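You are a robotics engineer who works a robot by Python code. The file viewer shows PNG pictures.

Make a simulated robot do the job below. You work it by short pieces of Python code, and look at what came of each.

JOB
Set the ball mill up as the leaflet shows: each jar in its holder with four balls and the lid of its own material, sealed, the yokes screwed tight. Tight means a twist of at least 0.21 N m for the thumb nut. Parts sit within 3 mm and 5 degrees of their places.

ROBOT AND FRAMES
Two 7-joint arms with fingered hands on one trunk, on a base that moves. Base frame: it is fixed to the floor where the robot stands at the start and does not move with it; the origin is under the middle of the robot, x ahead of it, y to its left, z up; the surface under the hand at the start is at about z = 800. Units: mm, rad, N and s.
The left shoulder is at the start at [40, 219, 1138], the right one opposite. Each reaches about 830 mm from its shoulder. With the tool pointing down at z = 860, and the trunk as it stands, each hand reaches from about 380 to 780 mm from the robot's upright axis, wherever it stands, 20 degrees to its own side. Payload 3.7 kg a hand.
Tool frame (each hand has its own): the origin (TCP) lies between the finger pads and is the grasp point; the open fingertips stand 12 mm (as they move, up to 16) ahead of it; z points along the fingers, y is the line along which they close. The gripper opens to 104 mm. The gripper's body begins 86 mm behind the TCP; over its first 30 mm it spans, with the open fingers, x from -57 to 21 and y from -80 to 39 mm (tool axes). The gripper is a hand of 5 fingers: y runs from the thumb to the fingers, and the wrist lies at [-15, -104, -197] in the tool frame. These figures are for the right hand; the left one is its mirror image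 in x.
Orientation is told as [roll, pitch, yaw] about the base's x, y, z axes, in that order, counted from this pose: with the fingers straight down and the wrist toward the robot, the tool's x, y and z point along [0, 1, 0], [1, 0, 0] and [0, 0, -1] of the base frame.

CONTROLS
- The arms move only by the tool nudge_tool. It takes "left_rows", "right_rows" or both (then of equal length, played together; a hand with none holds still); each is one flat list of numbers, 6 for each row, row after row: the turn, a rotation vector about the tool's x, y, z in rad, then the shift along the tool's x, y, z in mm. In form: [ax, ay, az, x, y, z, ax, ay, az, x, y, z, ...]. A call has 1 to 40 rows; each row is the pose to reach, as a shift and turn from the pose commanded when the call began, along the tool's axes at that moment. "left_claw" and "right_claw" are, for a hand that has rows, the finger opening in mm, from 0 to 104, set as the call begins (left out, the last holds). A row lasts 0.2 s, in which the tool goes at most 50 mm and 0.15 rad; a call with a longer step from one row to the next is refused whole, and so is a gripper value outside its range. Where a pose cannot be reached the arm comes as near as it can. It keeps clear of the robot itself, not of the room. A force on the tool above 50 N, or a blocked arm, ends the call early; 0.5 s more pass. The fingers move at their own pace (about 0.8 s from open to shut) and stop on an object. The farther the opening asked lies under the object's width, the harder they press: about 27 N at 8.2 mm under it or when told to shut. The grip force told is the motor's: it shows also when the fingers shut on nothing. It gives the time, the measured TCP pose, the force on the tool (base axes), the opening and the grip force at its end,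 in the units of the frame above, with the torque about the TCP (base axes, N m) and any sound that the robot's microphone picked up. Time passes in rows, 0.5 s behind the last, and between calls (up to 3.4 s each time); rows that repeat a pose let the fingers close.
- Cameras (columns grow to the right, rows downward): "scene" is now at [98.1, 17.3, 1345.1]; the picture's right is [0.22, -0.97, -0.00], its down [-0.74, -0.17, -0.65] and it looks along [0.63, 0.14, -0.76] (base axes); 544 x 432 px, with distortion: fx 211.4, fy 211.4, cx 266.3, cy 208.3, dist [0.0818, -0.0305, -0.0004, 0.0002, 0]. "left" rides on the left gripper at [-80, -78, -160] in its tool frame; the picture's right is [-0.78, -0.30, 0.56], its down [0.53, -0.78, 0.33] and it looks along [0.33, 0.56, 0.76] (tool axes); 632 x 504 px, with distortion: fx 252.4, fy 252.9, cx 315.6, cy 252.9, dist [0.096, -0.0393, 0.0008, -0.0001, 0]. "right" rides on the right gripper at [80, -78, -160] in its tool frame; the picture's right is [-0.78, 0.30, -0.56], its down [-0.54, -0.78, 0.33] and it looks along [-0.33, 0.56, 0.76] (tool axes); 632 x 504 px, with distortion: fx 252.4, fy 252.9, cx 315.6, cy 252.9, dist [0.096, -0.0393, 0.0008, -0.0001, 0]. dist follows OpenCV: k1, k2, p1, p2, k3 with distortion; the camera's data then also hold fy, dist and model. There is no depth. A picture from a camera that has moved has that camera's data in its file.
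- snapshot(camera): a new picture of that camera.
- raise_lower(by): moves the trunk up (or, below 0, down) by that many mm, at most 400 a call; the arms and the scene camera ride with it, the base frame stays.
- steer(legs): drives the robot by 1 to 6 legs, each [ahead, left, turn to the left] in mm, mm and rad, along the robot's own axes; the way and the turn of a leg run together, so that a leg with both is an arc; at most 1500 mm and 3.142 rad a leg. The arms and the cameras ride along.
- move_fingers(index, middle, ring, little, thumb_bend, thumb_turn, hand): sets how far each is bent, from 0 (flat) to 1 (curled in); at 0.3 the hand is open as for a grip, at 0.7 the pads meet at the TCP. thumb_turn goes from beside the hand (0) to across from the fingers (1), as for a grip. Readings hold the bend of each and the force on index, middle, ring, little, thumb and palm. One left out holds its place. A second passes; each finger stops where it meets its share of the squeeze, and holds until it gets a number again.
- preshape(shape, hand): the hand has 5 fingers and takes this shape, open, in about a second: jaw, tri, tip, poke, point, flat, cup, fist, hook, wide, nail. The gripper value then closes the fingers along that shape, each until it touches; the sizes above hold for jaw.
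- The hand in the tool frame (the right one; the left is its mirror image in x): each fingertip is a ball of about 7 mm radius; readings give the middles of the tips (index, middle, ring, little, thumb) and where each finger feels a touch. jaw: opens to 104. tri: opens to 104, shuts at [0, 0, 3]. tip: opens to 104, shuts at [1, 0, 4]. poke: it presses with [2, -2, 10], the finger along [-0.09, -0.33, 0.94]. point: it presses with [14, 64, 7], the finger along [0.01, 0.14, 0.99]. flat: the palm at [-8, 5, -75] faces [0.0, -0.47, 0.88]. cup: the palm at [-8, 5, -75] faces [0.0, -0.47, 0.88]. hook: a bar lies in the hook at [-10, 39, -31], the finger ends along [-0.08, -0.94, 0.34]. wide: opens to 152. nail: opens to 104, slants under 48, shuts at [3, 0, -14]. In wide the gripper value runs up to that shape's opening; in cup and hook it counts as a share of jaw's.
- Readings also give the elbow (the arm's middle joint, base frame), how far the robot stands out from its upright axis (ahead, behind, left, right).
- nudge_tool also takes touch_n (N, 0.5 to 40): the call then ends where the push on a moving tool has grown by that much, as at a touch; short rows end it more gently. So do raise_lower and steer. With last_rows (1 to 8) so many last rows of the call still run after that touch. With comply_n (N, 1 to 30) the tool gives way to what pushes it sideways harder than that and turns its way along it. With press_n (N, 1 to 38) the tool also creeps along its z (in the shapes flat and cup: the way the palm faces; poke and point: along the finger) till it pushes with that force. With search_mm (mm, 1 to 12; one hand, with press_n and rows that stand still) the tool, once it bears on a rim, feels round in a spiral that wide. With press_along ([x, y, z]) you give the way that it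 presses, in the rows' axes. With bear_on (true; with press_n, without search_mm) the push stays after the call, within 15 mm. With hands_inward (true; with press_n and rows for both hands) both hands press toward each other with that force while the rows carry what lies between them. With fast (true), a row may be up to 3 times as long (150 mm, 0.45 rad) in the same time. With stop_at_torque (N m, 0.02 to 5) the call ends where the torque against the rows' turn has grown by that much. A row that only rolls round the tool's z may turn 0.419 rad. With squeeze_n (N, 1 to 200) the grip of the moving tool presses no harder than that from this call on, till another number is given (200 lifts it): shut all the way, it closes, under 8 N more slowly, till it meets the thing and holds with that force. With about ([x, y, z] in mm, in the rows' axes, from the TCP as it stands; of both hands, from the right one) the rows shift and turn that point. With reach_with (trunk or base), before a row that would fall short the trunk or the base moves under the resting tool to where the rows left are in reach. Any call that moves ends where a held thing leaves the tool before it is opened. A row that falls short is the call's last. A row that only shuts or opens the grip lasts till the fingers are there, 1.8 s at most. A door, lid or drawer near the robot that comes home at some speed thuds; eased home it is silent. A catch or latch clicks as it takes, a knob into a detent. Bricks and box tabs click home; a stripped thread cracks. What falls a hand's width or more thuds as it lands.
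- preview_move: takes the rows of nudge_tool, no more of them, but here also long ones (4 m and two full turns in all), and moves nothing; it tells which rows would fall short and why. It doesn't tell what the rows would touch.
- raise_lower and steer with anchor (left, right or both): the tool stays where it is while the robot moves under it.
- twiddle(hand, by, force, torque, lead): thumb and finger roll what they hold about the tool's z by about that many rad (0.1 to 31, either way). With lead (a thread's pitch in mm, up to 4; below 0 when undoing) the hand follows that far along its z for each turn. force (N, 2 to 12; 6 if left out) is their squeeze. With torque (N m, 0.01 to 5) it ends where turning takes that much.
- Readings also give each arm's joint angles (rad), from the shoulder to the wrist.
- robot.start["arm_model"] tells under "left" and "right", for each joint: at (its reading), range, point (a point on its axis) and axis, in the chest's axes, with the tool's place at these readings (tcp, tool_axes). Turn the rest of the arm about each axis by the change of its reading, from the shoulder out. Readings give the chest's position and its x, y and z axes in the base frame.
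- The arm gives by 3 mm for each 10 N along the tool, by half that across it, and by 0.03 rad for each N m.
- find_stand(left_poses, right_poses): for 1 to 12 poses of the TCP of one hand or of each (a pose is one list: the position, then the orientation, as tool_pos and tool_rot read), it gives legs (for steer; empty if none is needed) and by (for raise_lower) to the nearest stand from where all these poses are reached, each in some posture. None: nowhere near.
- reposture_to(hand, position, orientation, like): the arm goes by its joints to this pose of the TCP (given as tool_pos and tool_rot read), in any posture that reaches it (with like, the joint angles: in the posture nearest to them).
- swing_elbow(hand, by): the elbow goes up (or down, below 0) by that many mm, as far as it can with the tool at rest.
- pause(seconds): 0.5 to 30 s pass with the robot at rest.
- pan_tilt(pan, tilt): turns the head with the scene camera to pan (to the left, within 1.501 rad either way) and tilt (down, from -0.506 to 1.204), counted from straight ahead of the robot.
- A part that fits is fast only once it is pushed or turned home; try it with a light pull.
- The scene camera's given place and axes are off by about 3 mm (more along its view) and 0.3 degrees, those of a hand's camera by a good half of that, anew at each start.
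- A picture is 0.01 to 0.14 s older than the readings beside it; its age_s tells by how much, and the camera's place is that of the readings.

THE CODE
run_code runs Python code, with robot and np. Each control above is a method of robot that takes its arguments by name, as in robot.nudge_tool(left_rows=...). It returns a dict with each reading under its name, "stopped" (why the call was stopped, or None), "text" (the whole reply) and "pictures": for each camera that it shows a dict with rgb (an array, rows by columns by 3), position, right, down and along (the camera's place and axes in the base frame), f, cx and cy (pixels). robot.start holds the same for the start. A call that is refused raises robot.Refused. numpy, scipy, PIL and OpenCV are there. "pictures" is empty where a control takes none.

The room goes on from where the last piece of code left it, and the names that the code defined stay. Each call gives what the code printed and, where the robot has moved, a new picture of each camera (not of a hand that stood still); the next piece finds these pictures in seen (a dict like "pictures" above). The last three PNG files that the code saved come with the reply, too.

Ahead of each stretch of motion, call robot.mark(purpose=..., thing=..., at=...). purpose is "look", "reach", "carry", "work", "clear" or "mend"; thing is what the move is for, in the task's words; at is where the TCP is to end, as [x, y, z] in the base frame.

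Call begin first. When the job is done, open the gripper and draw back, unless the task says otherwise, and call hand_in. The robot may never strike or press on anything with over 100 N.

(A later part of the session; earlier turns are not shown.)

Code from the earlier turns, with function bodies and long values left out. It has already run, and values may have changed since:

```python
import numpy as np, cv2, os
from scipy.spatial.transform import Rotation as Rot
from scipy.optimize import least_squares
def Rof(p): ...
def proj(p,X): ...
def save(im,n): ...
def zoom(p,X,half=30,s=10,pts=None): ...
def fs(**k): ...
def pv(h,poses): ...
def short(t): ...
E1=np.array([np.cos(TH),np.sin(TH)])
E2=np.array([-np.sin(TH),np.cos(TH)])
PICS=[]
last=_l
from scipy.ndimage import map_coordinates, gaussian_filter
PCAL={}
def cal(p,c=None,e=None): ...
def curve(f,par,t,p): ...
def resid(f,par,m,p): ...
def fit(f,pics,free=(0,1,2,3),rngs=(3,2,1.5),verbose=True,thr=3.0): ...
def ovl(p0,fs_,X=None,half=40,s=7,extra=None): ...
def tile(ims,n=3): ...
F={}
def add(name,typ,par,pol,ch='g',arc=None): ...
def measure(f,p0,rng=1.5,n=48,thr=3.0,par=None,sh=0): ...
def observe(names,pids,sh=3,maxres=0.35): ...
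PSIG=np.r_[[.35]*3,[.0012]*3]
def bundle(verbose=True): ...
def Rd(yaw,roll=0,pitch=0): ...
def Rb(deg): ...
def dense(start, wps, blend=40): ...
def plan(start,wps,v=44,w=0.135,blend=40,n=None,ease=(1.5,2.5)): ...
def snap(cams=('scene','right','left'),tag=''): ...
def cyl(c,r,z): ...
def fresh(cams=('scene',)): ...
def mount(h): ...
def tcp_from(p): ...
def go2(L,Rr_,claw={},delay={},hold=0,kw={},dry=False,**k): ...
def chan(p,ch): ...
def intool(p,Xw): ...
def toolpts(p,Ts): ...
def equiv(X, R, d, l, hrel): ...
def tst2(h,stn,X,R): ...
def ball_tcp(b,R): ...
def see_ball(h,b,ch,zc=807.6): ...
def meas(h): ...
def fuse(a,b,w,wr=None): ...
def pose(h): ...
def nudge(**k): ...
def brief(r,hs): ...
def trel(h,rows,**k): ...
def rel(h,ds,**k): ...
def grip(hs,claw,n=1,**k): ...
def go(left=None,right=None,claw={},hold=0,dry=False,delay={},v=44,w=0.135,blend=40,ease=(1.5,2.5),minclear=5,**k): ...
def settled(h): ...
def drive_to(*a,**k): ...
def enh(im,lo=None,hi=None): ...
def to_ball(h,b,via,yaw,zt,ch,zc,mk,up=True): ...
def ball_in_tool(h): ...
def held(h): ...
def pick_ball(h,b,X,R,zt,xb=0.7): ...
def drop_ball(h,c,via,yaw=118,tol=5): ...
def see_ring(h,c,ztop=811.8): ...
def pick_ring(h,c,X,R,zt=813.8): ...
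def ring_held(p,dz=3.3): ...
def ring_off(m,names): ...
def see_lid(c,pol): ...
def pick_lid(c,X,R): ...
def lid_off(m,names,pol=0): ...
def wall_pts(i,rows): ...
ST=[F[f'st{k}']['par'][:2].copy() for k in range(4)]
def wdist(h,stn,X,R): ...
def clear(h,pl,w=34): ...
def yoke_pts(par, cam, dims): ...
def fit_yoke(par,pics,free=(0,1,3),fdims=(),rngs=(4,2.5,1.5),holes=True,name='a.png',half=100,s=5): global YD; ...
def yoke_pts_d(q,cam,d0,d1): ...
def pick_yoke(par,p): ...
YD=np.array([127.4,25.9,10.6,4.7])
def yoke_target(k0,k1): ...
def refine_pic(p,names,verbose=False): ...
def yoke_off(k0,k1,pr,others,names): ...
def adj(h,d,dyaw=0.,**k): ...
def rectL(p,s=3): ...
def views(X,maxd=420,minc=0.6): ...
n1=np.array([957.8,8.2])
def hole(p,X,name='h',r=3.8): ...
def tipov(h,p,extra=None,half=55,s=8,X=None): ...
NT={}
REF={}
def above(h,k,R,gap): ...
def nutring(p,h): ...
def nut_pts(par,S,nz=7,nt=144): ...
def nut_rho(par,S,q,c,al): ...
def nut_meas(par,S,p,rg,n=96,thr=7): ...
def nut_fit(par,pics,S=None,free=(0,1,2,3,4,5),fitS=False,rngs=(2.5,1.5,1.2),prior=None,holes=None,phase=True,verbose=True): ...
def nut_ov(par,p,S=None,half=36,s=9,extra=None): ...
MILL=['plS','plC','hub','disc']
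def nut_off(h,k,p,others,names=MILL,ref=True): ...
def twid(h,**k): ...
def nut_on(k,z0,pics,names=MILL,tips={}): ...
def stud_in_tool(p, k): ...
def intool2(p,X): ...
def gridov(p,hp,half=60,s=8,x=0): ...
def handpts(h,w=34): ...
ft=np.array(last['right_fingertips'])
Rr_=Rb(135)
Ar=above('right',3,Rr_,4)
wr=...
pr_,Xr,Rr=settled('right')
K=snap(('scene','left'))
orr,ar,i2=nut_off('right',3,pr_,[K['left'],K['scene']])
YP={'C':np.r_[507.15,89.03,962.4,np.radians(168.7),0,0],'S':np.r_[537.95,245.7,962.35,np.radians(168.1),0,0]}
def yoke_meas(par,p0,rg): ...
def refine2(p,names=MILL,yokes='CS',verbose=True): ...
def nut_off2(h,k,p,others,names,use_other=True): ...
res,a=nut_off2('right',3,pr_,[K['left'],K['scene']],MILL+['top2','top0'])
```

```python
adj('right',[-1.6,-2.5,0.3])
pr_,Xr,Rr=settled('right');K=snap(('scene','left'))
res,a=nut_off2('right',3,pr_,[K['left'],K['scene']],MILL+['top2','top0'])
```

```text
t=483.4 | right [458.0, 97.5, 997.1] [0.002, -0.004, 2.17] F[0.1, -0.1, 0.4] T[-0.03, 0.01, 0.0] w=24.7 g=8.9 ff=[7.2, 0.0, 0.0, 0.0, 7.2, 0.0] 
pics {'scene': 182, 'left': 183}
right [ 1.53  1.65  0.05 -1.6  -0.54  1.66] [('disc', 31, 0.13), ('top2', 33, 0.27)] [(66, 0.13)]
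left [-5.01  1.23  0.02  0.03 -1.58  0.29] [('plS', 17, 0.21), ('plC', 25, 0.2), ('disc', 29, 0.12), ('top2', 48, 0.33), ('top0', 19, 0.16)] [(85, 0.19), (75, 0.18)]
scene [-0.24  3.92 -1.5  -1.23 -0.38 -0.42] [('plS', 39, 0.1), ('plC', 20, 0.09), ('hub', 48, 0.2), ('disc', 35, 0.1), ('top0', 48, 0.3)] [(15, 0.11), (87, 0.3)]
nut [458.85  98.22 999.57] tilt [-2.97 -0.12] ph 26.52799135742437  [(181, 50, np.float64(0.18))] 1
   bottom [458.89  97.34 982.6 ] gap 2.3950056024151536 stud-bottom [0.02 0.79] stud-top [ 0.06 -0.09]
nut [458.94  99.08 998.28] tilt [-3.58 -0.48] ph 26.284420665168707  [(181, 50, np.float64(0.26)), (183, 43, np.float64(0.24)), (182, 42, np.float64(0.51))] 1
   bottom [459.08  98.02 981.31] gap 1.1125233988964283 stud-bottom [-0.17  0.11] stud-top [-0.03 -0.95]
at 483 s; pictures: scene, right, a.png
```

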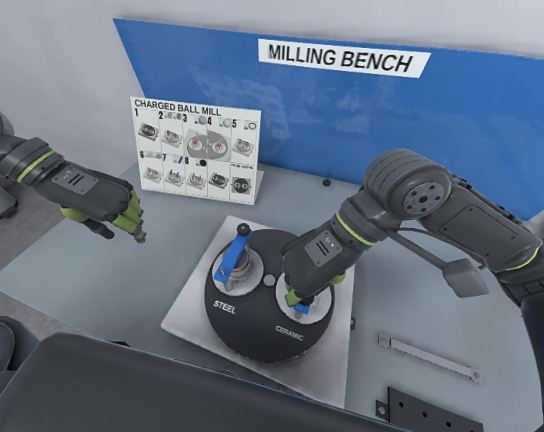

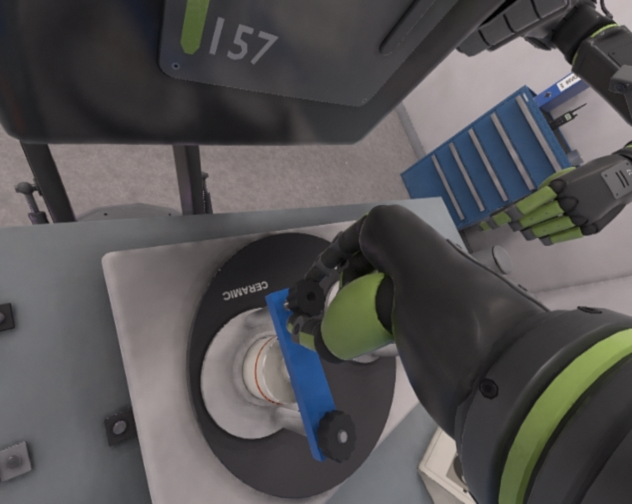

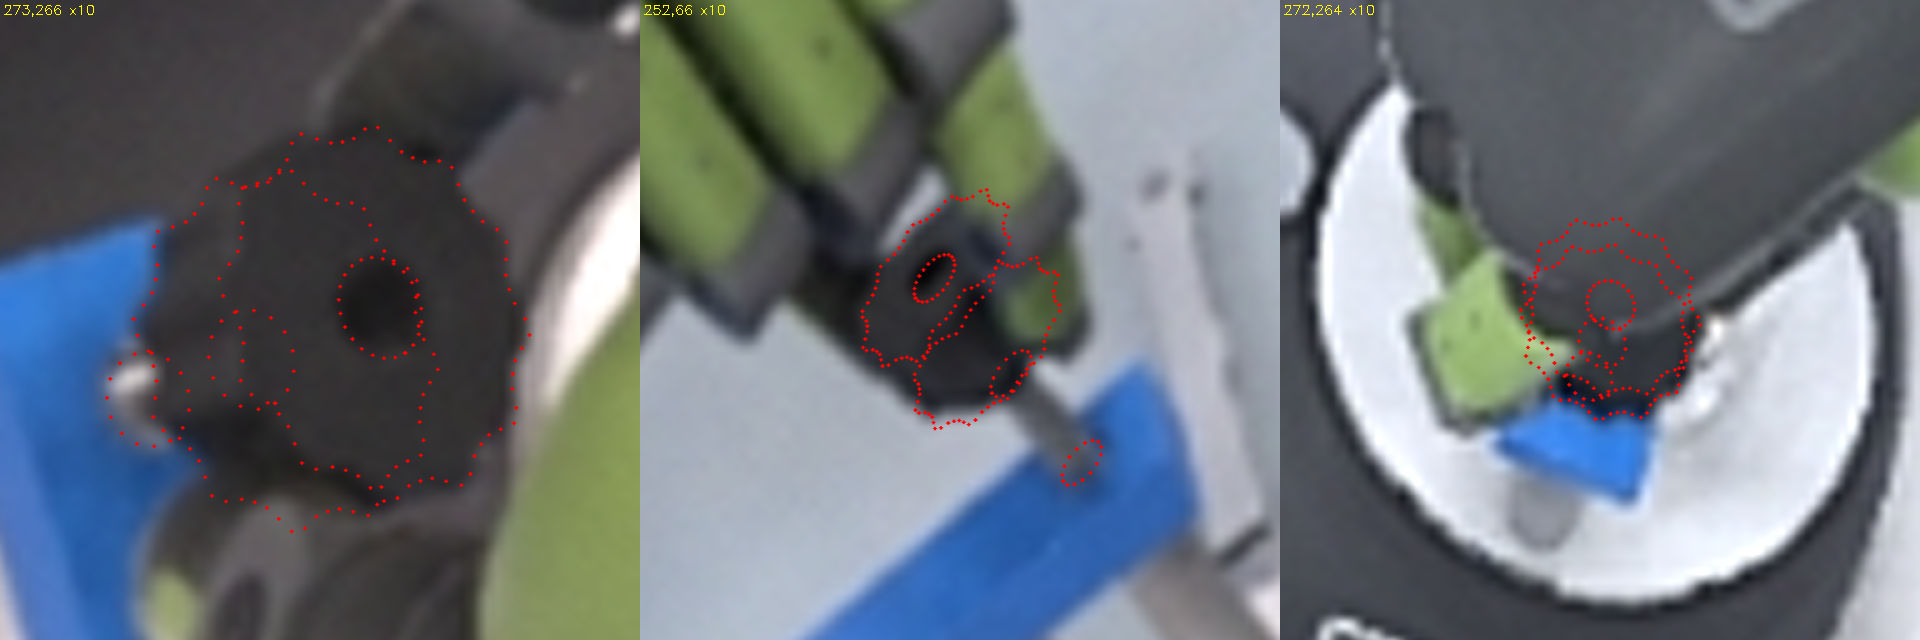

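```python
r=rel('right',[[0,0.1,-k] for k in(1,2,3,4.5,6.5,8.5,10.5,12,13,14,15,16,17,18)],touch_n=2.5)
pr_,Xr,Rr=settled('right');K=snap(('scene','left'))
res,a=nut_off2('right',3,pr_,[K['left']],MILL+['top2','top0']);print(intool2(pr_,a[:3]))
```

```text
t=486.8 STOP[stopped in row 14 (right hand): the force on the tool changed by as much as was asked; the commanded pose now ] | right [460.9, 97.8, 982.4] [0.004, -0.004, 2.17] F[-2.3, 1.0, 0.4] T[0.08, 0.03, -0.01] w=25.0 g=8.5 ff=[8.1, 0.1, 0.0, 0.0, 6.7, 0.0] 
pics {'scene': 185, 'left': 186}
right [-2.42 -0.12  2.97  0.14 -1.72  0.6 ] [('plS', 16, 0.13), ('plC', 18, 0.26), ('disc', 27, 0.18), ('top2', 34, 0.3)] [(59, 0.11)]
left [-4.65  1.08  0.28 -0.   -1.32 -0.47] [('plS', 18, 0.35), ('plC', 25, 0.18), ('disc', 29, 0.11), ('top2', 48, 0.33)] [(78, 0.19), (75, 0.18)]
nut [459.03  97.95 984.62] tilt [-2.09  0.76] ph 25.46577780257654  [(184, 41, np.float64(0.17))] 1
   bottom [458.8   97.33 967.64] gap -12.563765090262223 stud-bottom [0.11 0.8 ] stud-top [-0.11  0.18]
nut [459.17  98.79 983.46] tilt [-2.48 -0.03] ph 24.953596442607562  [(184, 41, np.float64(0.2)), (186, 29, np.float64(0.28))] 1
   bottom [459.18  98.06 966.47] gap -13.72543410808214 stud-bottom [-0.27  0.07] stud-top [-0.26 -0.67]
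[-0.31  1.04 -2.16]
at 487 s; pictures: scene, right, a.png
```

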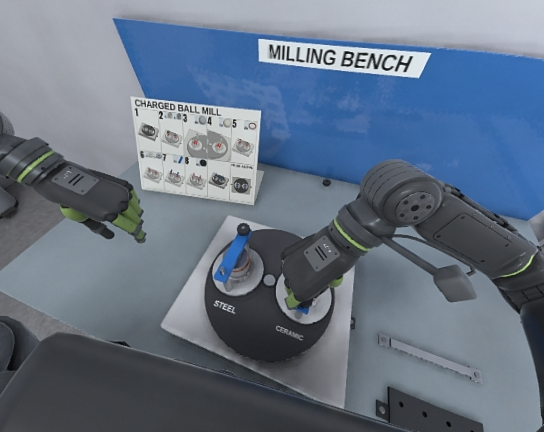

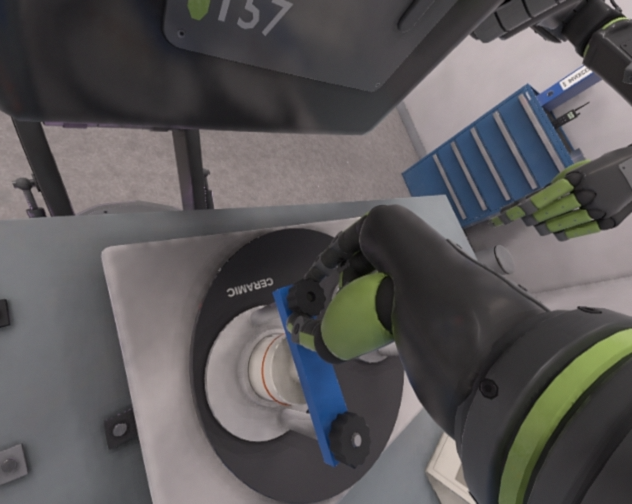

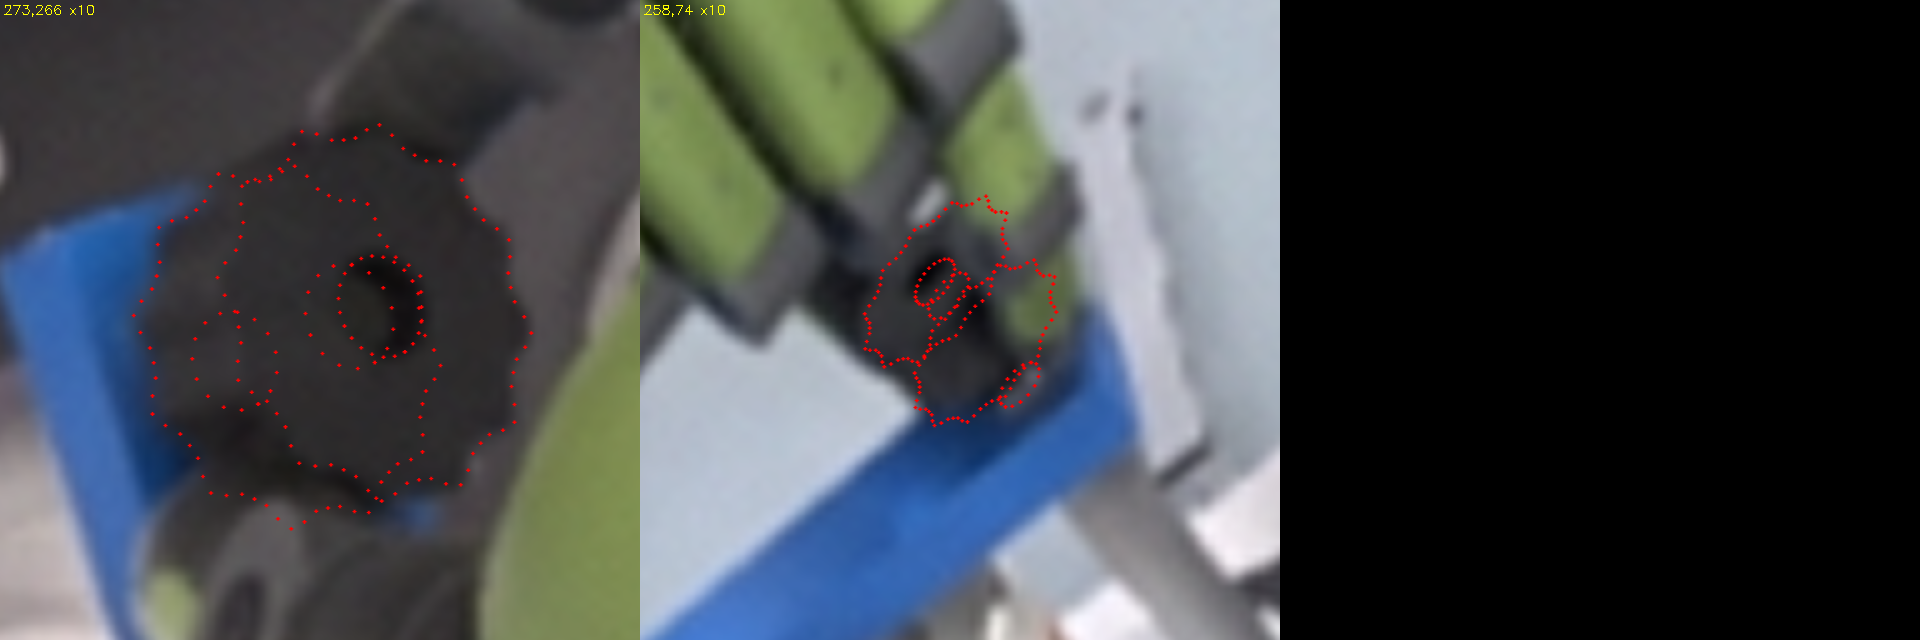

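```python
robot.mark(purpose='work',thing='thumb nut for the ceramic yoke, near stud',at=[459.5,98,977])
r=twid('right',by=20,lead=2.0,force=6)
pr_,Xr,Rr=settled('right');K=snap(('scene','left'))
def nut_on2(k,z0,p,others,names):
    for q in [p]+others: refine2(q,names,verbose=False)
    ft=np.array(last[p['cam']+'_fingertips']);p['tips']=[ft[0],ft[4]]
    a,_=nut_fit(np.r_[ST[k],z0,0,0,0],[p],free=(0,1,2,5),prior=lambda a:(a[:2]-ST[k])/0.15,holes=[],rngs=(3.5,2,1.5,1.2))
    save(tile([enh(zoom(cal(o),a[:3]-[0,0,6],30,10),0,170) for o in [p]+others],3),'a.png');print('in tool',intool2(p,a[:3]));return a
a=nut_on2(3,979.5,pr_,[K['left'],K['scene']],MILL+['top2','top0'])
for y in(150,160,170):print(y,short(pv('right',[(np.r_[ST[3],977.],Rb(y))])['text'].split('\n')[0]))
```

```text
t=542.2 stopped=None
 right: [460.0, 96.5, 976.2] [0.002, -0.002, 2.168] F[0.2, 0.1, 0.6] T[-0.03, 0.02, 0.0] w=29.7 g=0.0 ff=[0.0, 0.0, 0.1, 0.1, 0.5, 0.0] ['fingers rolled: 19.984', 'strokes: 28']
[[8.2, 23.1, 4.7], [-9.3, -2.6, -51.2], [-25.3, -5.6, -58.7], [-36.3, -6.7, -65.4], [-8.6, -20.7, 2.7]]
pics {'scene': 188, 'left': 189}
nut [458.92  98.12 979.12] tilt [0. 0.] ph 8.956419641124594  [(187, 42, np.float64(0.33))] 0
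in tool [ 0.01  0.78 -3.72]
150 ok
160 ok
170 ok
at 542 s; pictures: scene, right, a.png
```

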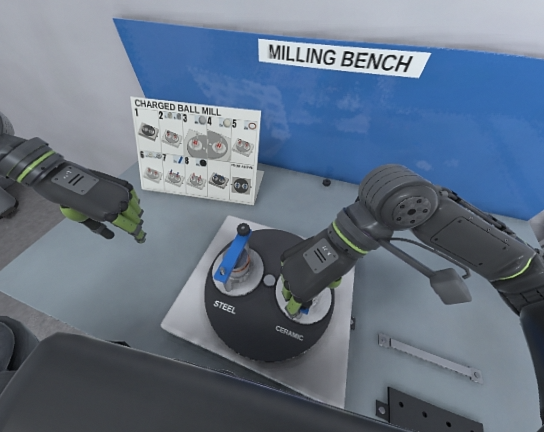

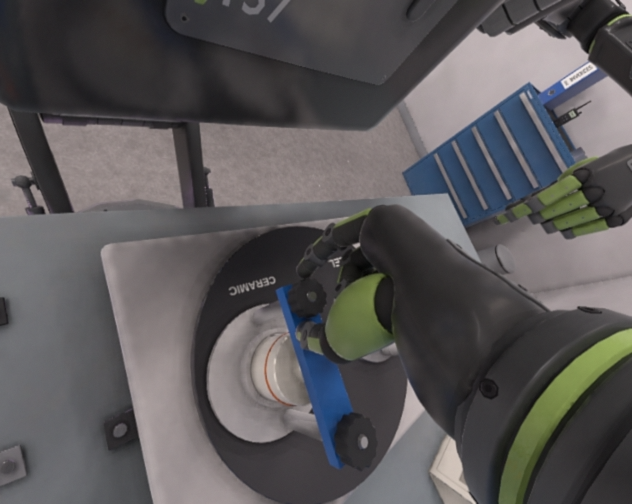

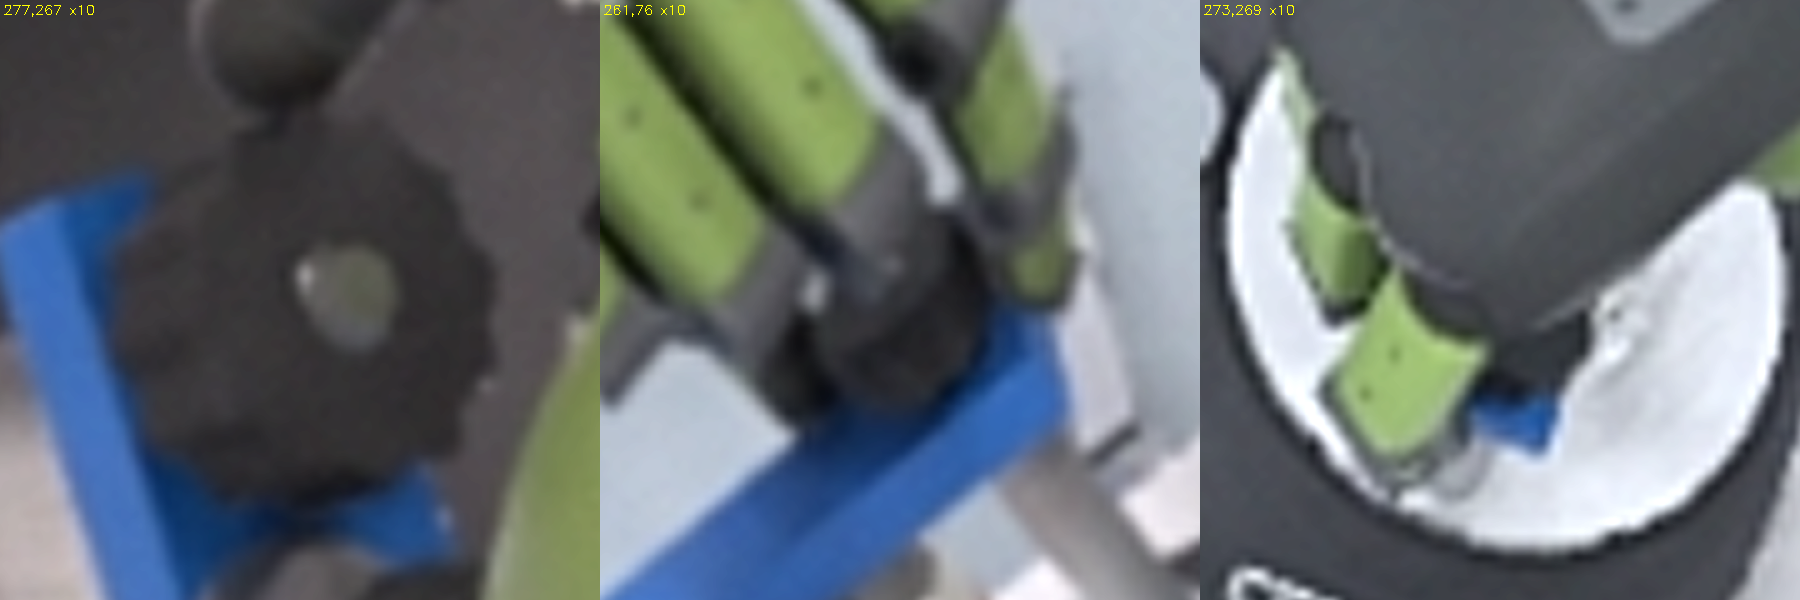

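```python
ax=intool2(pr_,a[:3]);X,R=pose('right')
Pn=X+R@ax   # nut top in the commanded frame
Rr_=Rb(158);tgt=Pn-Rr_@np.array([0.3,-0.5,-2.6])
go(right=[(tgt,Rr_)],claw={'right':37},minclear=-30)
pr_,Xr,Rr=settled('right')
a=nut_on2(3,979.2,pr_,[],MILL+['top2','top0']);ax=intool2(pr_,a[:3])
```

```text
rows 5 {'right': {'leaf': (396, 0, 8), 'wall': (397, 4, 16), 'post': (13, 1, 0), 'mill': (87, 0, 11), 'wrist': (300, 331)}} 
t=543.5 | right [458.6, 97.5, 977.1] [0.002, -0.004, 2.573] F[0.3, -0.5, -0.8] T[-0.02, 0.02, -0.05] w=36.9 g=0.0 ff=[0.1, 0.0, 0.1, 0.1, 0.0, 0.0] 
nut [458.72  98.12 978.8 ] tilt [0. 0.] ph 9.787465756117857  [(190, 43, np.float64(0.26))] 0
in tool [-0.52 -0.51 -2.21]
at 544 s; pictures: scene, right, a.png
```

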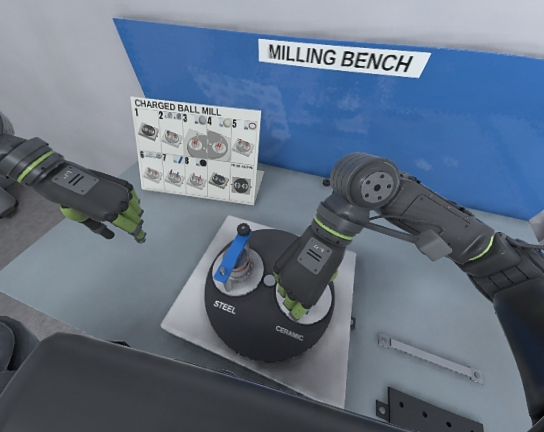

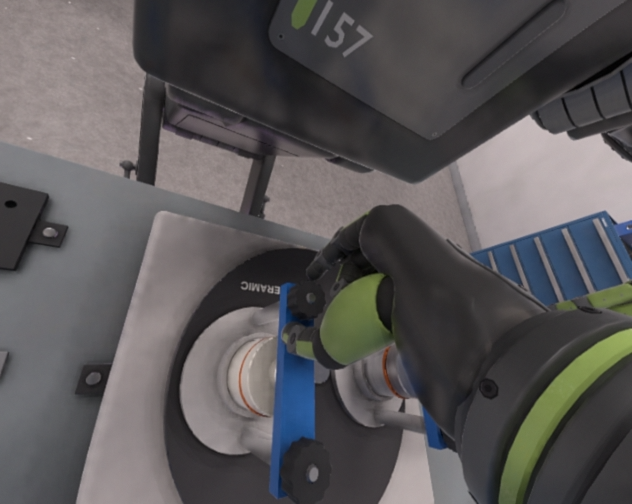

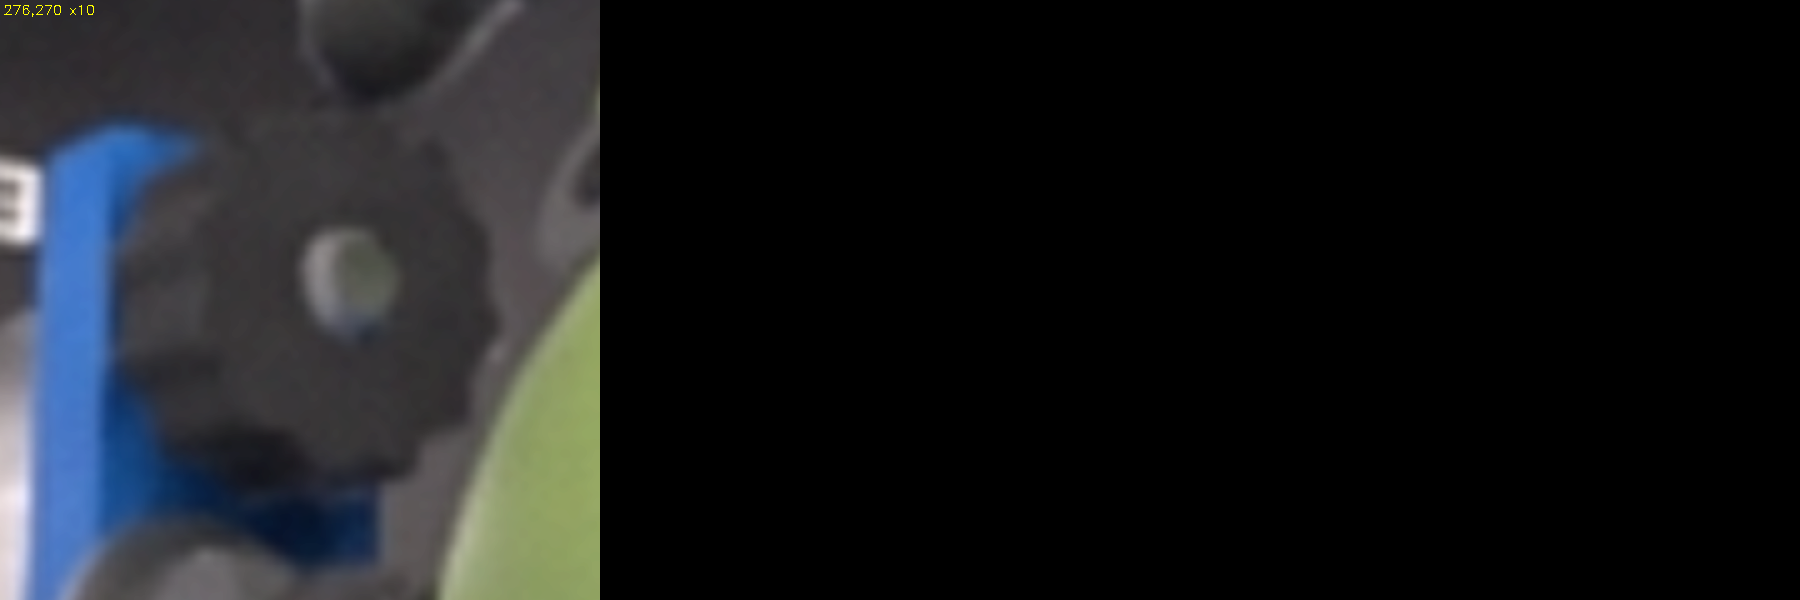

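```python
grip(['right'],0,n=3,squeeze_n=27)
print(last['right_fingertips'],last['right_touch'])
T0=last['right_torque'][2]
r=trel('right',[[0,0,0.035*i,0,0,0] for i in range(1,23)],stop_at_torque=float(np.clip(0.33-T0,0.15,0.42)),about=[float(ax[0]),float(ax[1]),0.])
print(last['right_fingertips'],last['right_touch'])
pr_,Xr,Rr=settled('right');K=snap(('scene','left'))
a=nut_on2(3,979,pr_,[K['left'],K['scene']],MILL+['top2','top0'])
```

```text
t=545.2 | right [457.4, 96.9, 976.5] [0.004, -0.002, 2.573] F[-1.4, -4.1, -0.5] T[-0.02, -0.03, 0.06] w=20.7 g=27.1 ff=[23.3, 0.1, 0.0, 0.0, 24.1, 0.1] 
[[-0.3, 18.4, 3.1], [-7.9, -3.1, -56.5], [-24.4, -6.6, -63.9], [-36.0, -7.2, -69.0], [-0.1, -19.6, 2.9]] [[-1.5, 15.3, 4.1], None, None, None, [-1.4, -15.1, 2.7]]
t=550.1 | right [455.0, 97.0, 977.0] [0.004, 0.003, 1.813] F[-7.5, -3.0, 0.1] T[0.03, 0.01, 0.24] w=20.2 g=26.9 ff=[26.9, 0.0, 0.1, 0.0, 23.4, 0.0] 
[[-0.4, 17.5, 2.3], [-8.7, -2.4, -59.0], [-25.5, -4.7, -65.0], [-36.8, -6.0, -69.7], [0.9, -18.3, 2.5]] [[-2.5, 13.6, 3.6], None, None, None, [0.2, -13.9, 3.2]]
pics {'scene': 192, 'left': 193}
nut [458.87  98.14 978.66] tilt [0. 0.] ph 6.0755292641704  [(191, 37, np.float64(0.22))] 0
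in tool [-3.67 -1.42 -3.1 ]
at 550 s; pictures: scene, right, a.png
```

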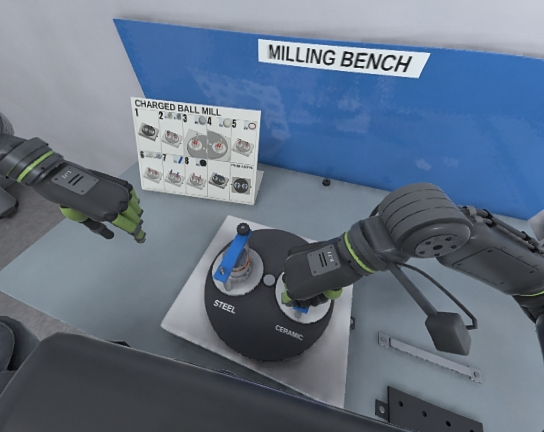

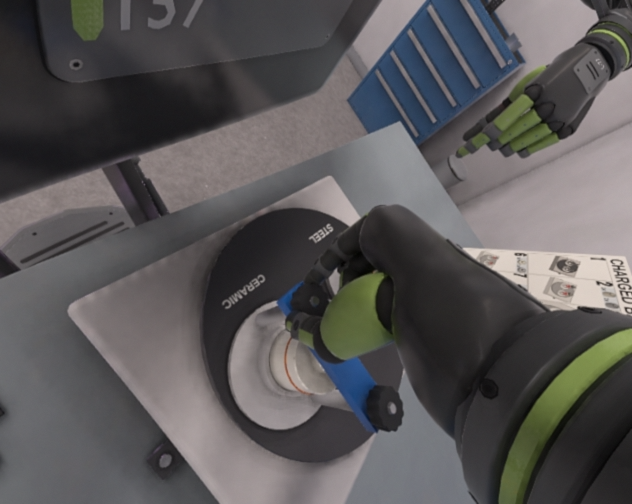

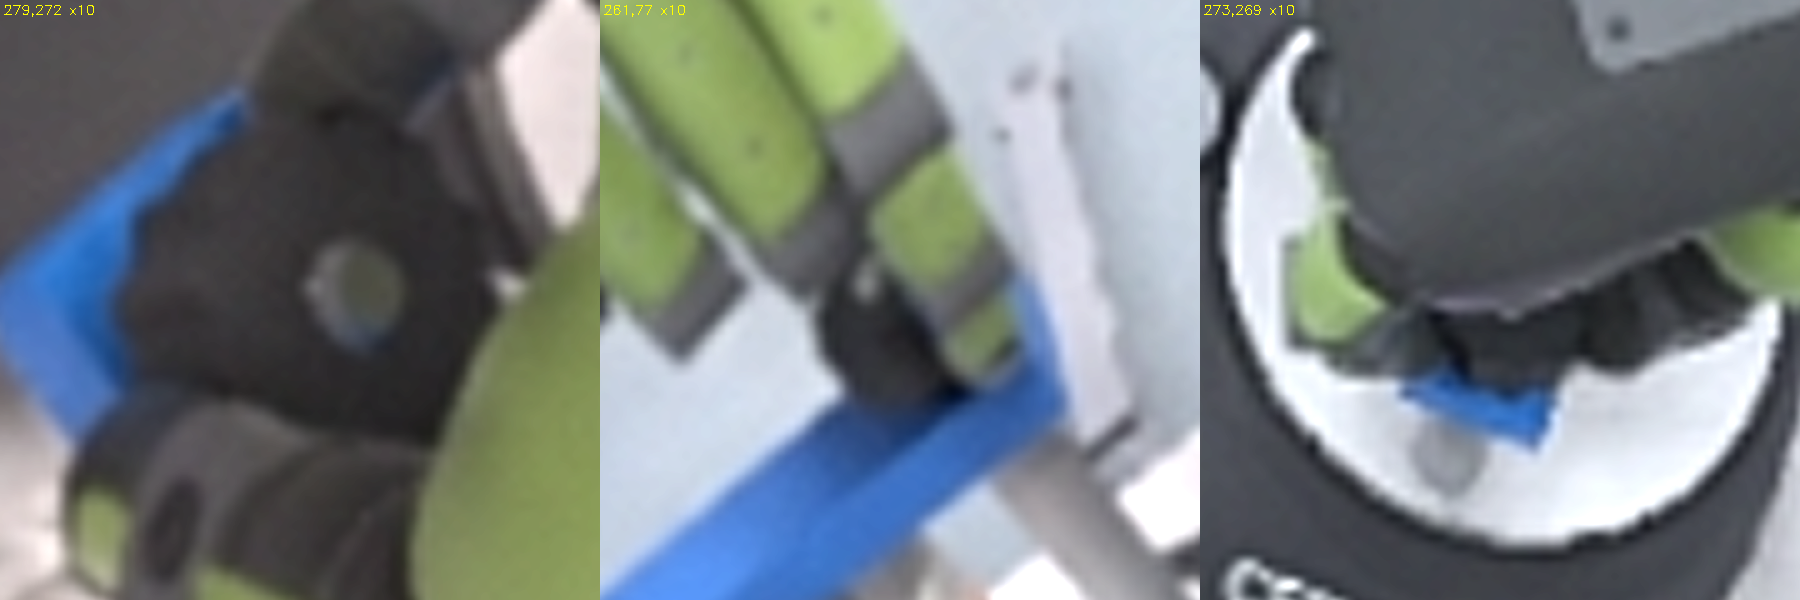

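```python
print(last['right_joint angles'])
rows=[[0,0,0.03*i,-min(1.5,0.5*i),0,0] for i in range(1,7)]
print(robot.preview_move(right_rows=[float(v) for r_ in rows for v in r_])['text'].split('\n')[0])
r=trel('right',rows,stop_at_torque=0.11)
print(last['right_fingertips'],last['right_touch'],last['right_joint angles'])
pr_,Xr,Rr=settled('right')
a=nut_on2(3,979,pr_,[],MILL+['top2','top0'])
```

```text
[1.103, 0.569, -1.018, 2.414, 1.607, -1.412, -0.147]
every row is in reach
t=551.7 | right [453.6, 97.1, 976.6] [0.005, 0.004, 1.636] F[-8.3, -3.9, -0.2] T[0.01, 0.04, 0.27] w=20.2 g=27.6 ff=[27.6, 0.0, 0.1, 0.0, 25.6, 0.0] 
[[-0.4, 17.5, 2.3], [-8.7, -2.4, -59.0], [-25.5, -4.7, -65.0], [-36.8, -6.0, -69.7], [1.9, -20.1, 3.1]] [[-2.5, 14.4, 2.6], None, None, None, [-0.7, -13.7, 3.2]] [1.103, 0.586, -1.021, 2.473, 1.499, -1.398, 0.061]
nut [458.9   98.13 979.05] tilt [0. 0.] ph 29.495173932957744  [(194, 38, np.float64(0.16))] 0
in tool [-4.02 -1.55 -3.27]
at 552 s; pictures: scene, right, a.png
```

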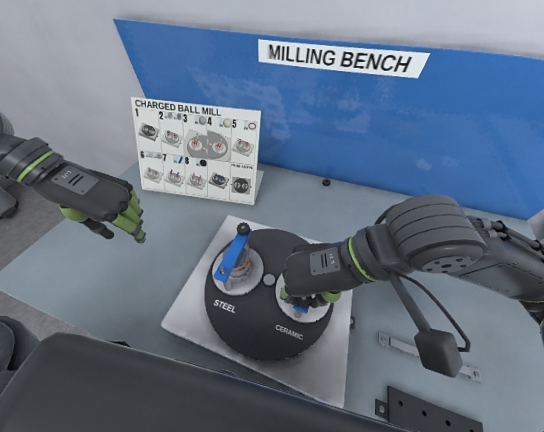

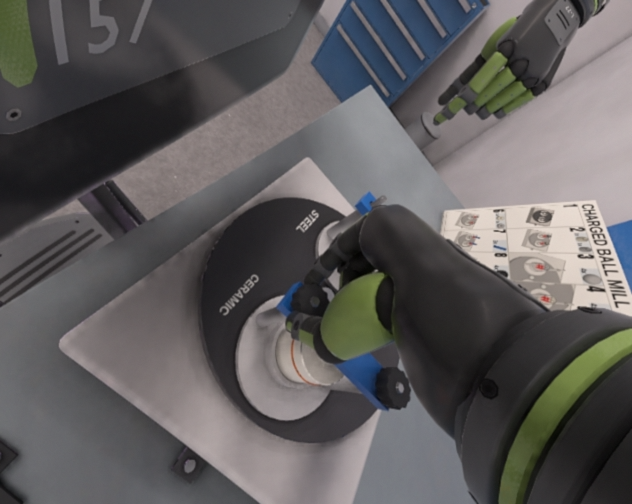

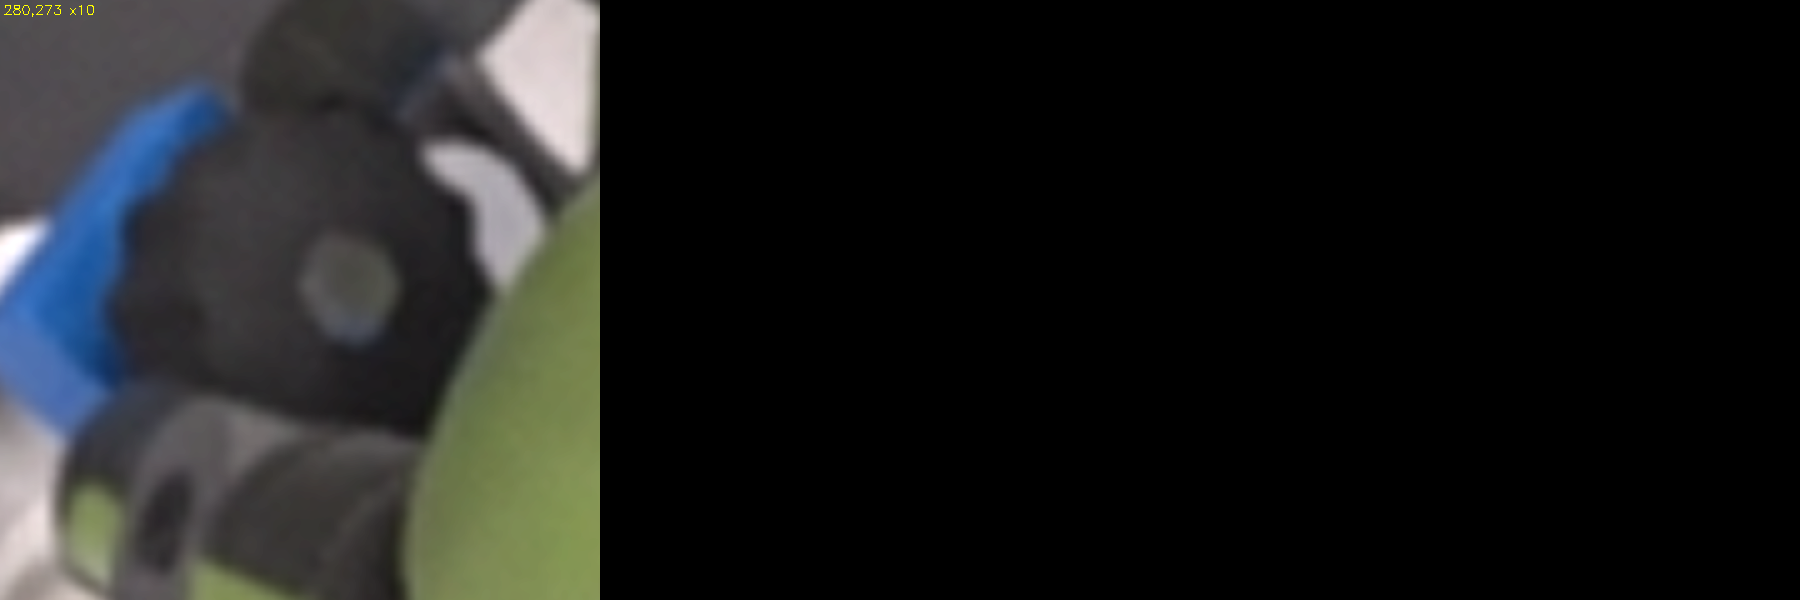

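```python
def handov(p,hp,w,half=70,s=6,A=None):
    h=hp['cam'];A=handpts(h,w) if A is None else A;C=toolpts(hp,A[:,:3]);q=cal(p)
    fs=[dict(type='sphere',par=np.r_[c,r_]) for c,r_ in zip(C[:11],A[:11,3])]
    return ovl(p,fs,X=toolpts(hp,[0,10,-35])[0],half=half,s=s)
ims=[handov(PICS[193],PICS[191],26,75,4),handov(PICS[186],PICS[184],26,75,4),handov(PICS[163],PICS[161],24,75,4),
     handov(PICS[172],PICS[170],24,75,4),handov(PICS[157],PICS[159],24,75,4),handov(PICS[164],PICS[163],24,75,4)]
save(tile(ims,3),'a.png')
A=handpts('right',38);C=toolpts(PICS[173],A[:,:3]);fs=[dict(type='sphere',par=np.r_[c,r_]) for c,r_ in zip(C,A[:,3])]
A=handpts('right',26);C=toolpts(PICS[178],A[:,:3]);fs2=[dict(type='sphere',par=np.r_[c,r_]) for c,r_ in zip(C,A[:,3])]
save(tile([ovl(PICS[175],fs,X=toolpts(PICS[173],[0,-40,-90])[0],half=60,s=7),ovl(PICS[179],fs2,X=toolpts(PICS[178],[20,-40,-120])[0],half=140,s=3)],2),'b.png')
```

```text
at 552 s; pictures: a.png, b.png
```

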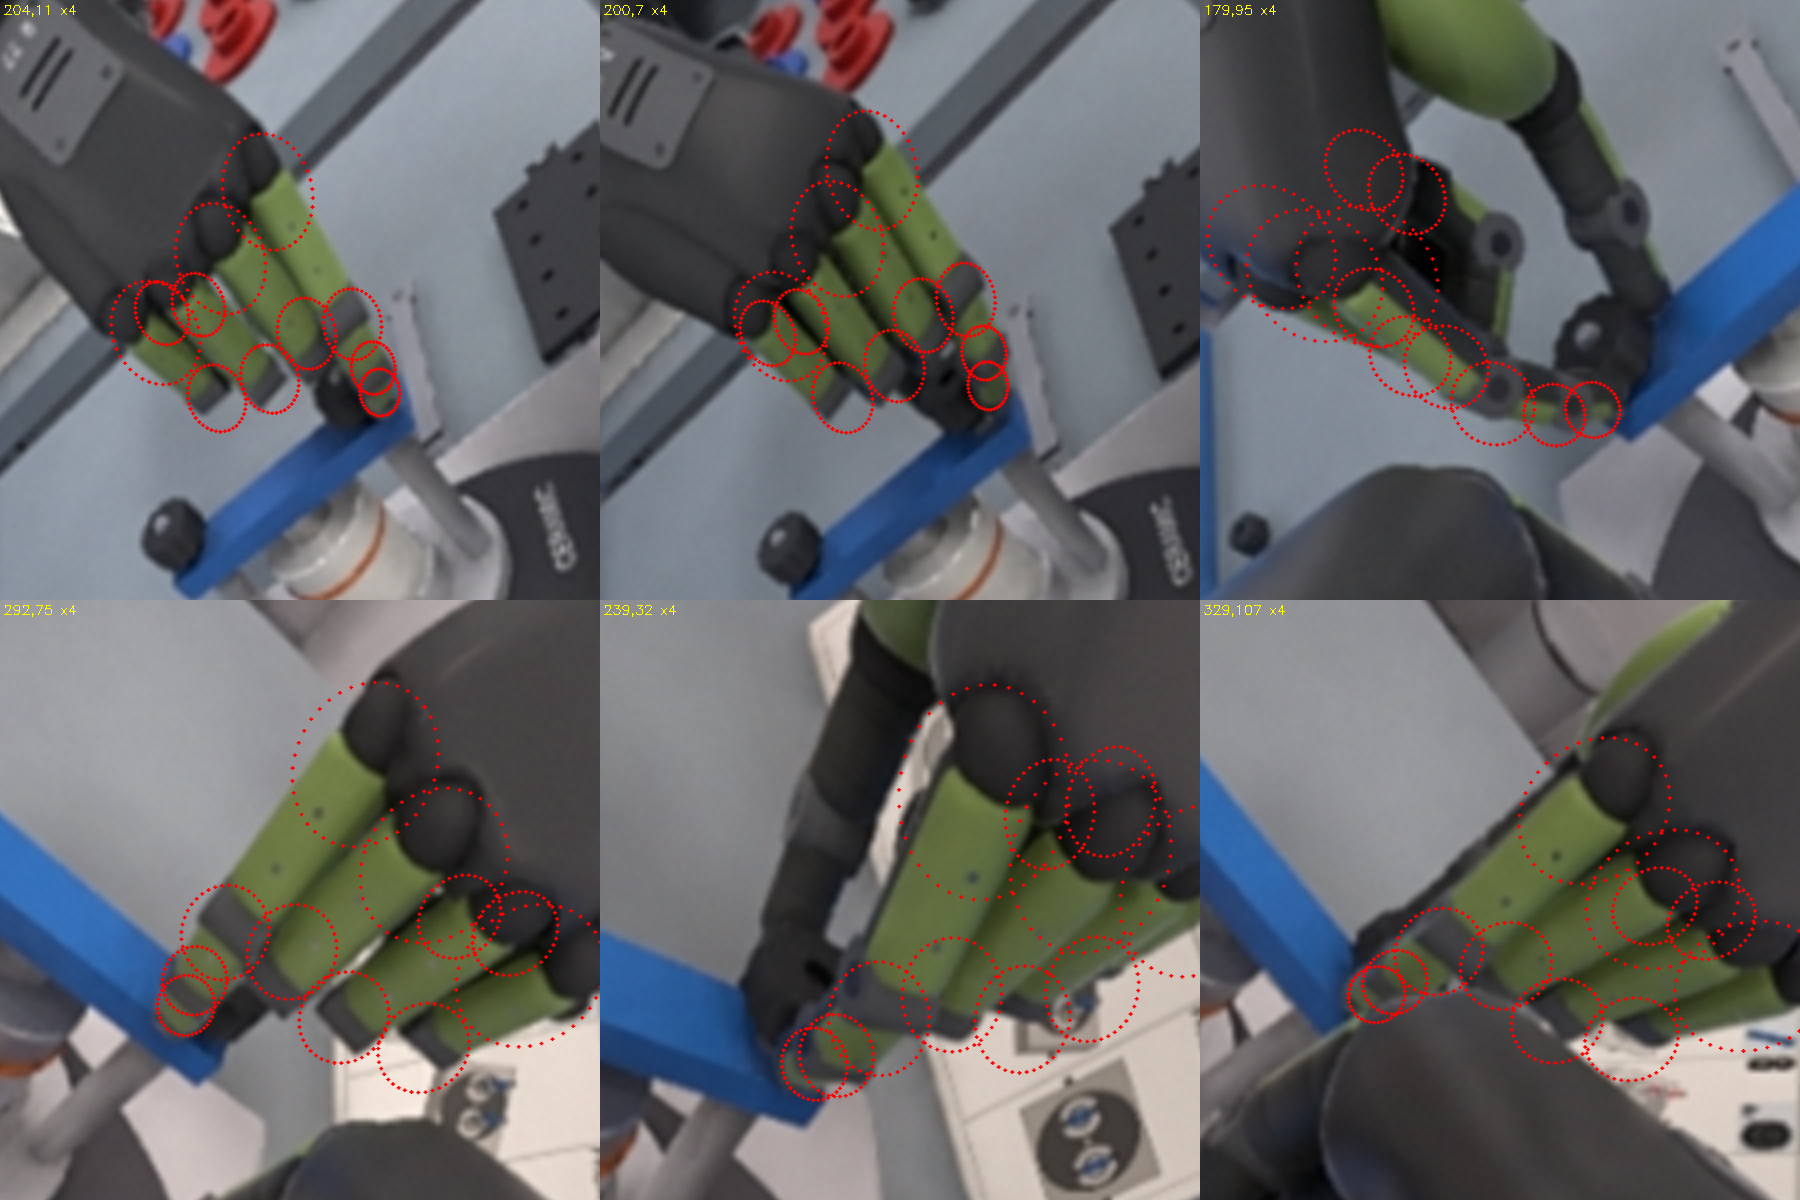

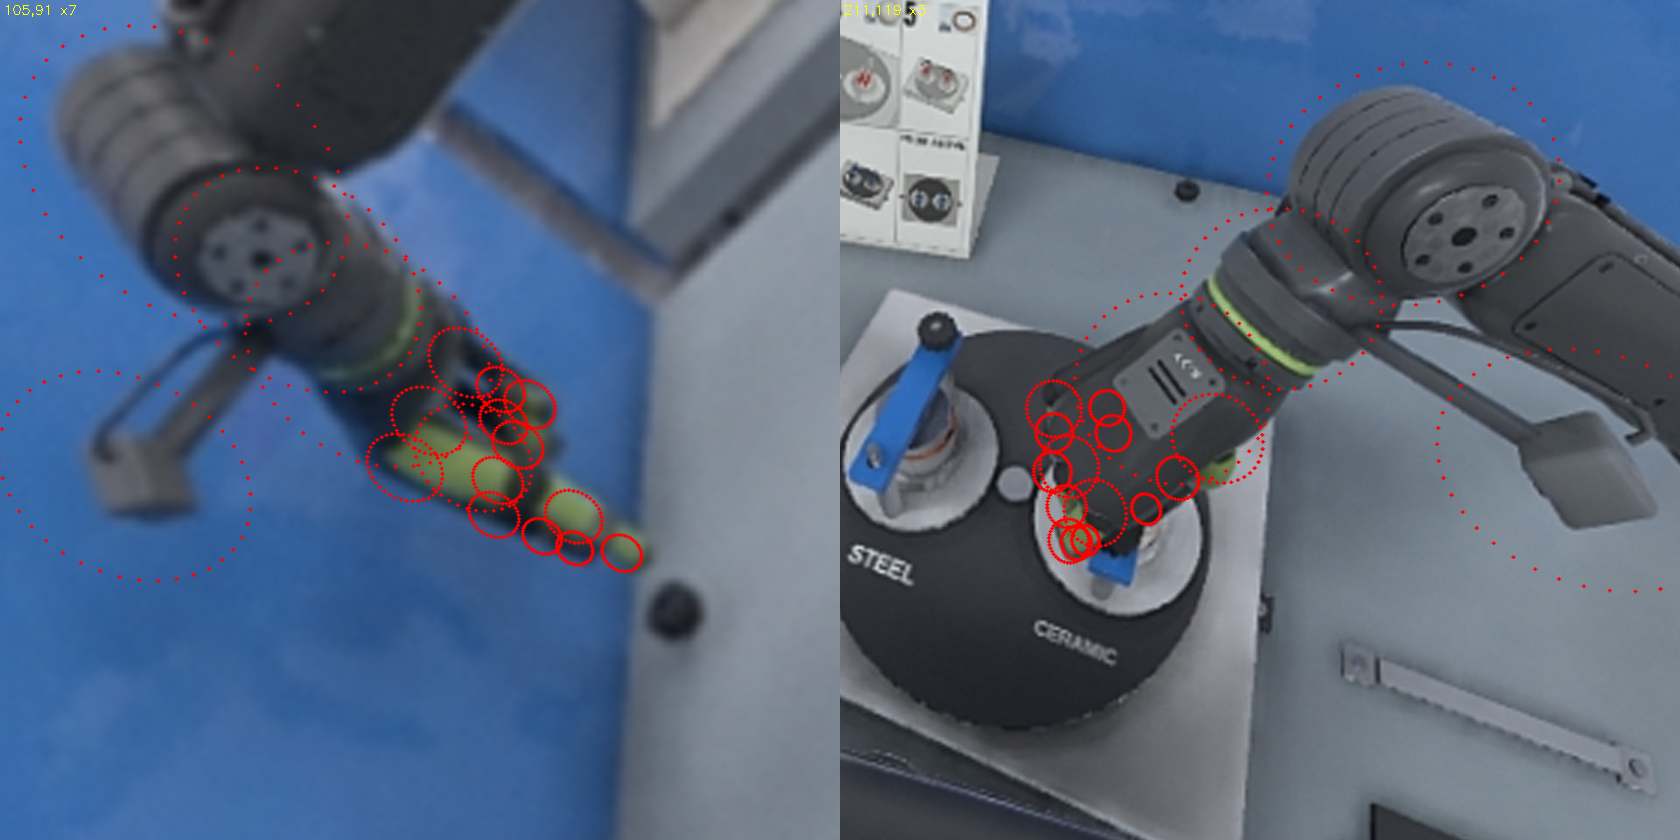

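```python
def Rt(yaw,ty,tx): return Rb(yaw)@Rot.from_euler('y',ty,degrees=True).as_matrix()@Rot.from_euler('x',tx,degrees=True).as_matrix()
A=handpts('right',37);A[-1,3]=24;A[7]=(-28,26,-38,9);A[8]=(-45,17,-45,9)
N1=np.r_[n1,811.4];out=[]
for yaw in range(-80,100,5):
    for ty in range(-35,36,1):
        for tx in(-9,-6,-3,0,3,6,9):
            R=Rt(yaw,ty,tx);X=N1-R@[0,-0.5,3.3];C=X+A[:,:3]@R.T
            cw=(978-(C[:,:2]@E1+A[:,3])).min()
            if cw>=5: out.append((np.hypot(ty,tx).round(1),yaw,ty,tx,round(cw,1),wdist('right',(203,176,6.9),X,R)))
out.sort()
for lim in(595,605,620,700):print(lim,[o for o in out if o[5]<=lim][:5])
for txm in(0,3,6):print(txm,[o for o in out if o[5]<=598 and abs(o[3])<=txm][:5])
```

```text
595 [(np.float64(19.2), 30, -17, -9, np.float64(5.3), 590), (np.float64(19.2), 35, -17, -9, np.float64(5.2), 590), (np.float64(20.1), 30, -18, -9, np.float64(5.6), 590), (np.float64(20.1), 35, -18, -9, np.float64(5.8), 589), (np.float64(21.0), 30, -19, -9, np.float64(5.9), 590)]
605 [(np.float64(19.2), 30, -17, -9, np.float64(5.3), 590), (np.float64(19.2), 35, -17, -9, np.float64(5.2), 590), (np.float64(20.1), 30, -18, -9, np.float64(5.6), 590), (np.float64(20.1), 35, -18, -9, np.float64(5.8), 589), (np.float64(20.9), -40, 20, -6, np.float64(5.4), 602)]
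620 [(np.float64(17.1), -45, 16, -6, np.float64(6.4), 619), (np.float64(17.3), -45, 17, -3, np.float64(5.1), 616), (np.float64(17.5), -40, 15, -9, np.float64(5.2), 613), (np.float64(18.0), -45, 17, -6, np.float64(6.8), 616), (np.float64(18.2), -45, 18, -3, np.float64(5.5), 614)]
700 [(np.float64(5.8), -55, 5, -3, np.float64(5.2), 667), (np.float64(6.7), -55, 3, -6, np.float64(5.4), 674), (np.float64(6.7), -55, 6, -3, np.float64(5.7), 664), (np.float64(7.2), -55, 4, -6, np.float64(5.9), 671), (np.float64(7.6), -60, 7, -3, np.float64(6.5), 670)]
0 [(np.float64(25.0), -45, 25, 0, np.float64(6.5), 597), (np.float64(26.0), -45, 26, 0, np.float64(6.9), 595), (np.float64(27.0), -50, 27, 0, np.float64(10.5), 598), (np.float64(27.0), -45, 27, 0, np.float64(7.2), 593), (np.float64(28.0), -50, 28, 0, np.float64(10.9), 596)]
3 [(np.float64(25.0), -45, 25, 0, np.float64(6.5), 597), (np.float64(25.2), -45, 25, -3, np.float64(8.3), 597), (np.float64(25.2), -40, 25, -3, np.float64(5.4), 592), (np.float64(25.2), 40, -25, -3, np.float64(5.1), 597), (np.float64(26.0), -45, 26, 0, np.float64(6.9), 595)]
6 [(np.float64(21.8), 35, -21, -6, np.float64(5.3), 594), (np.float64(22.8), -40, 22, -6, np.float64(6.1), 597), (np.float64(22.8), 35, -22, -6, np.float64(5.9), 593), (np.float64(22.8), 40, -22, -6, np.float64(5.1), 592), (np.float64(23.8), -40, 23, -6, np.float64(6.5), 595)]
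at 552 s; pictures: none, as the robot has not moved
```

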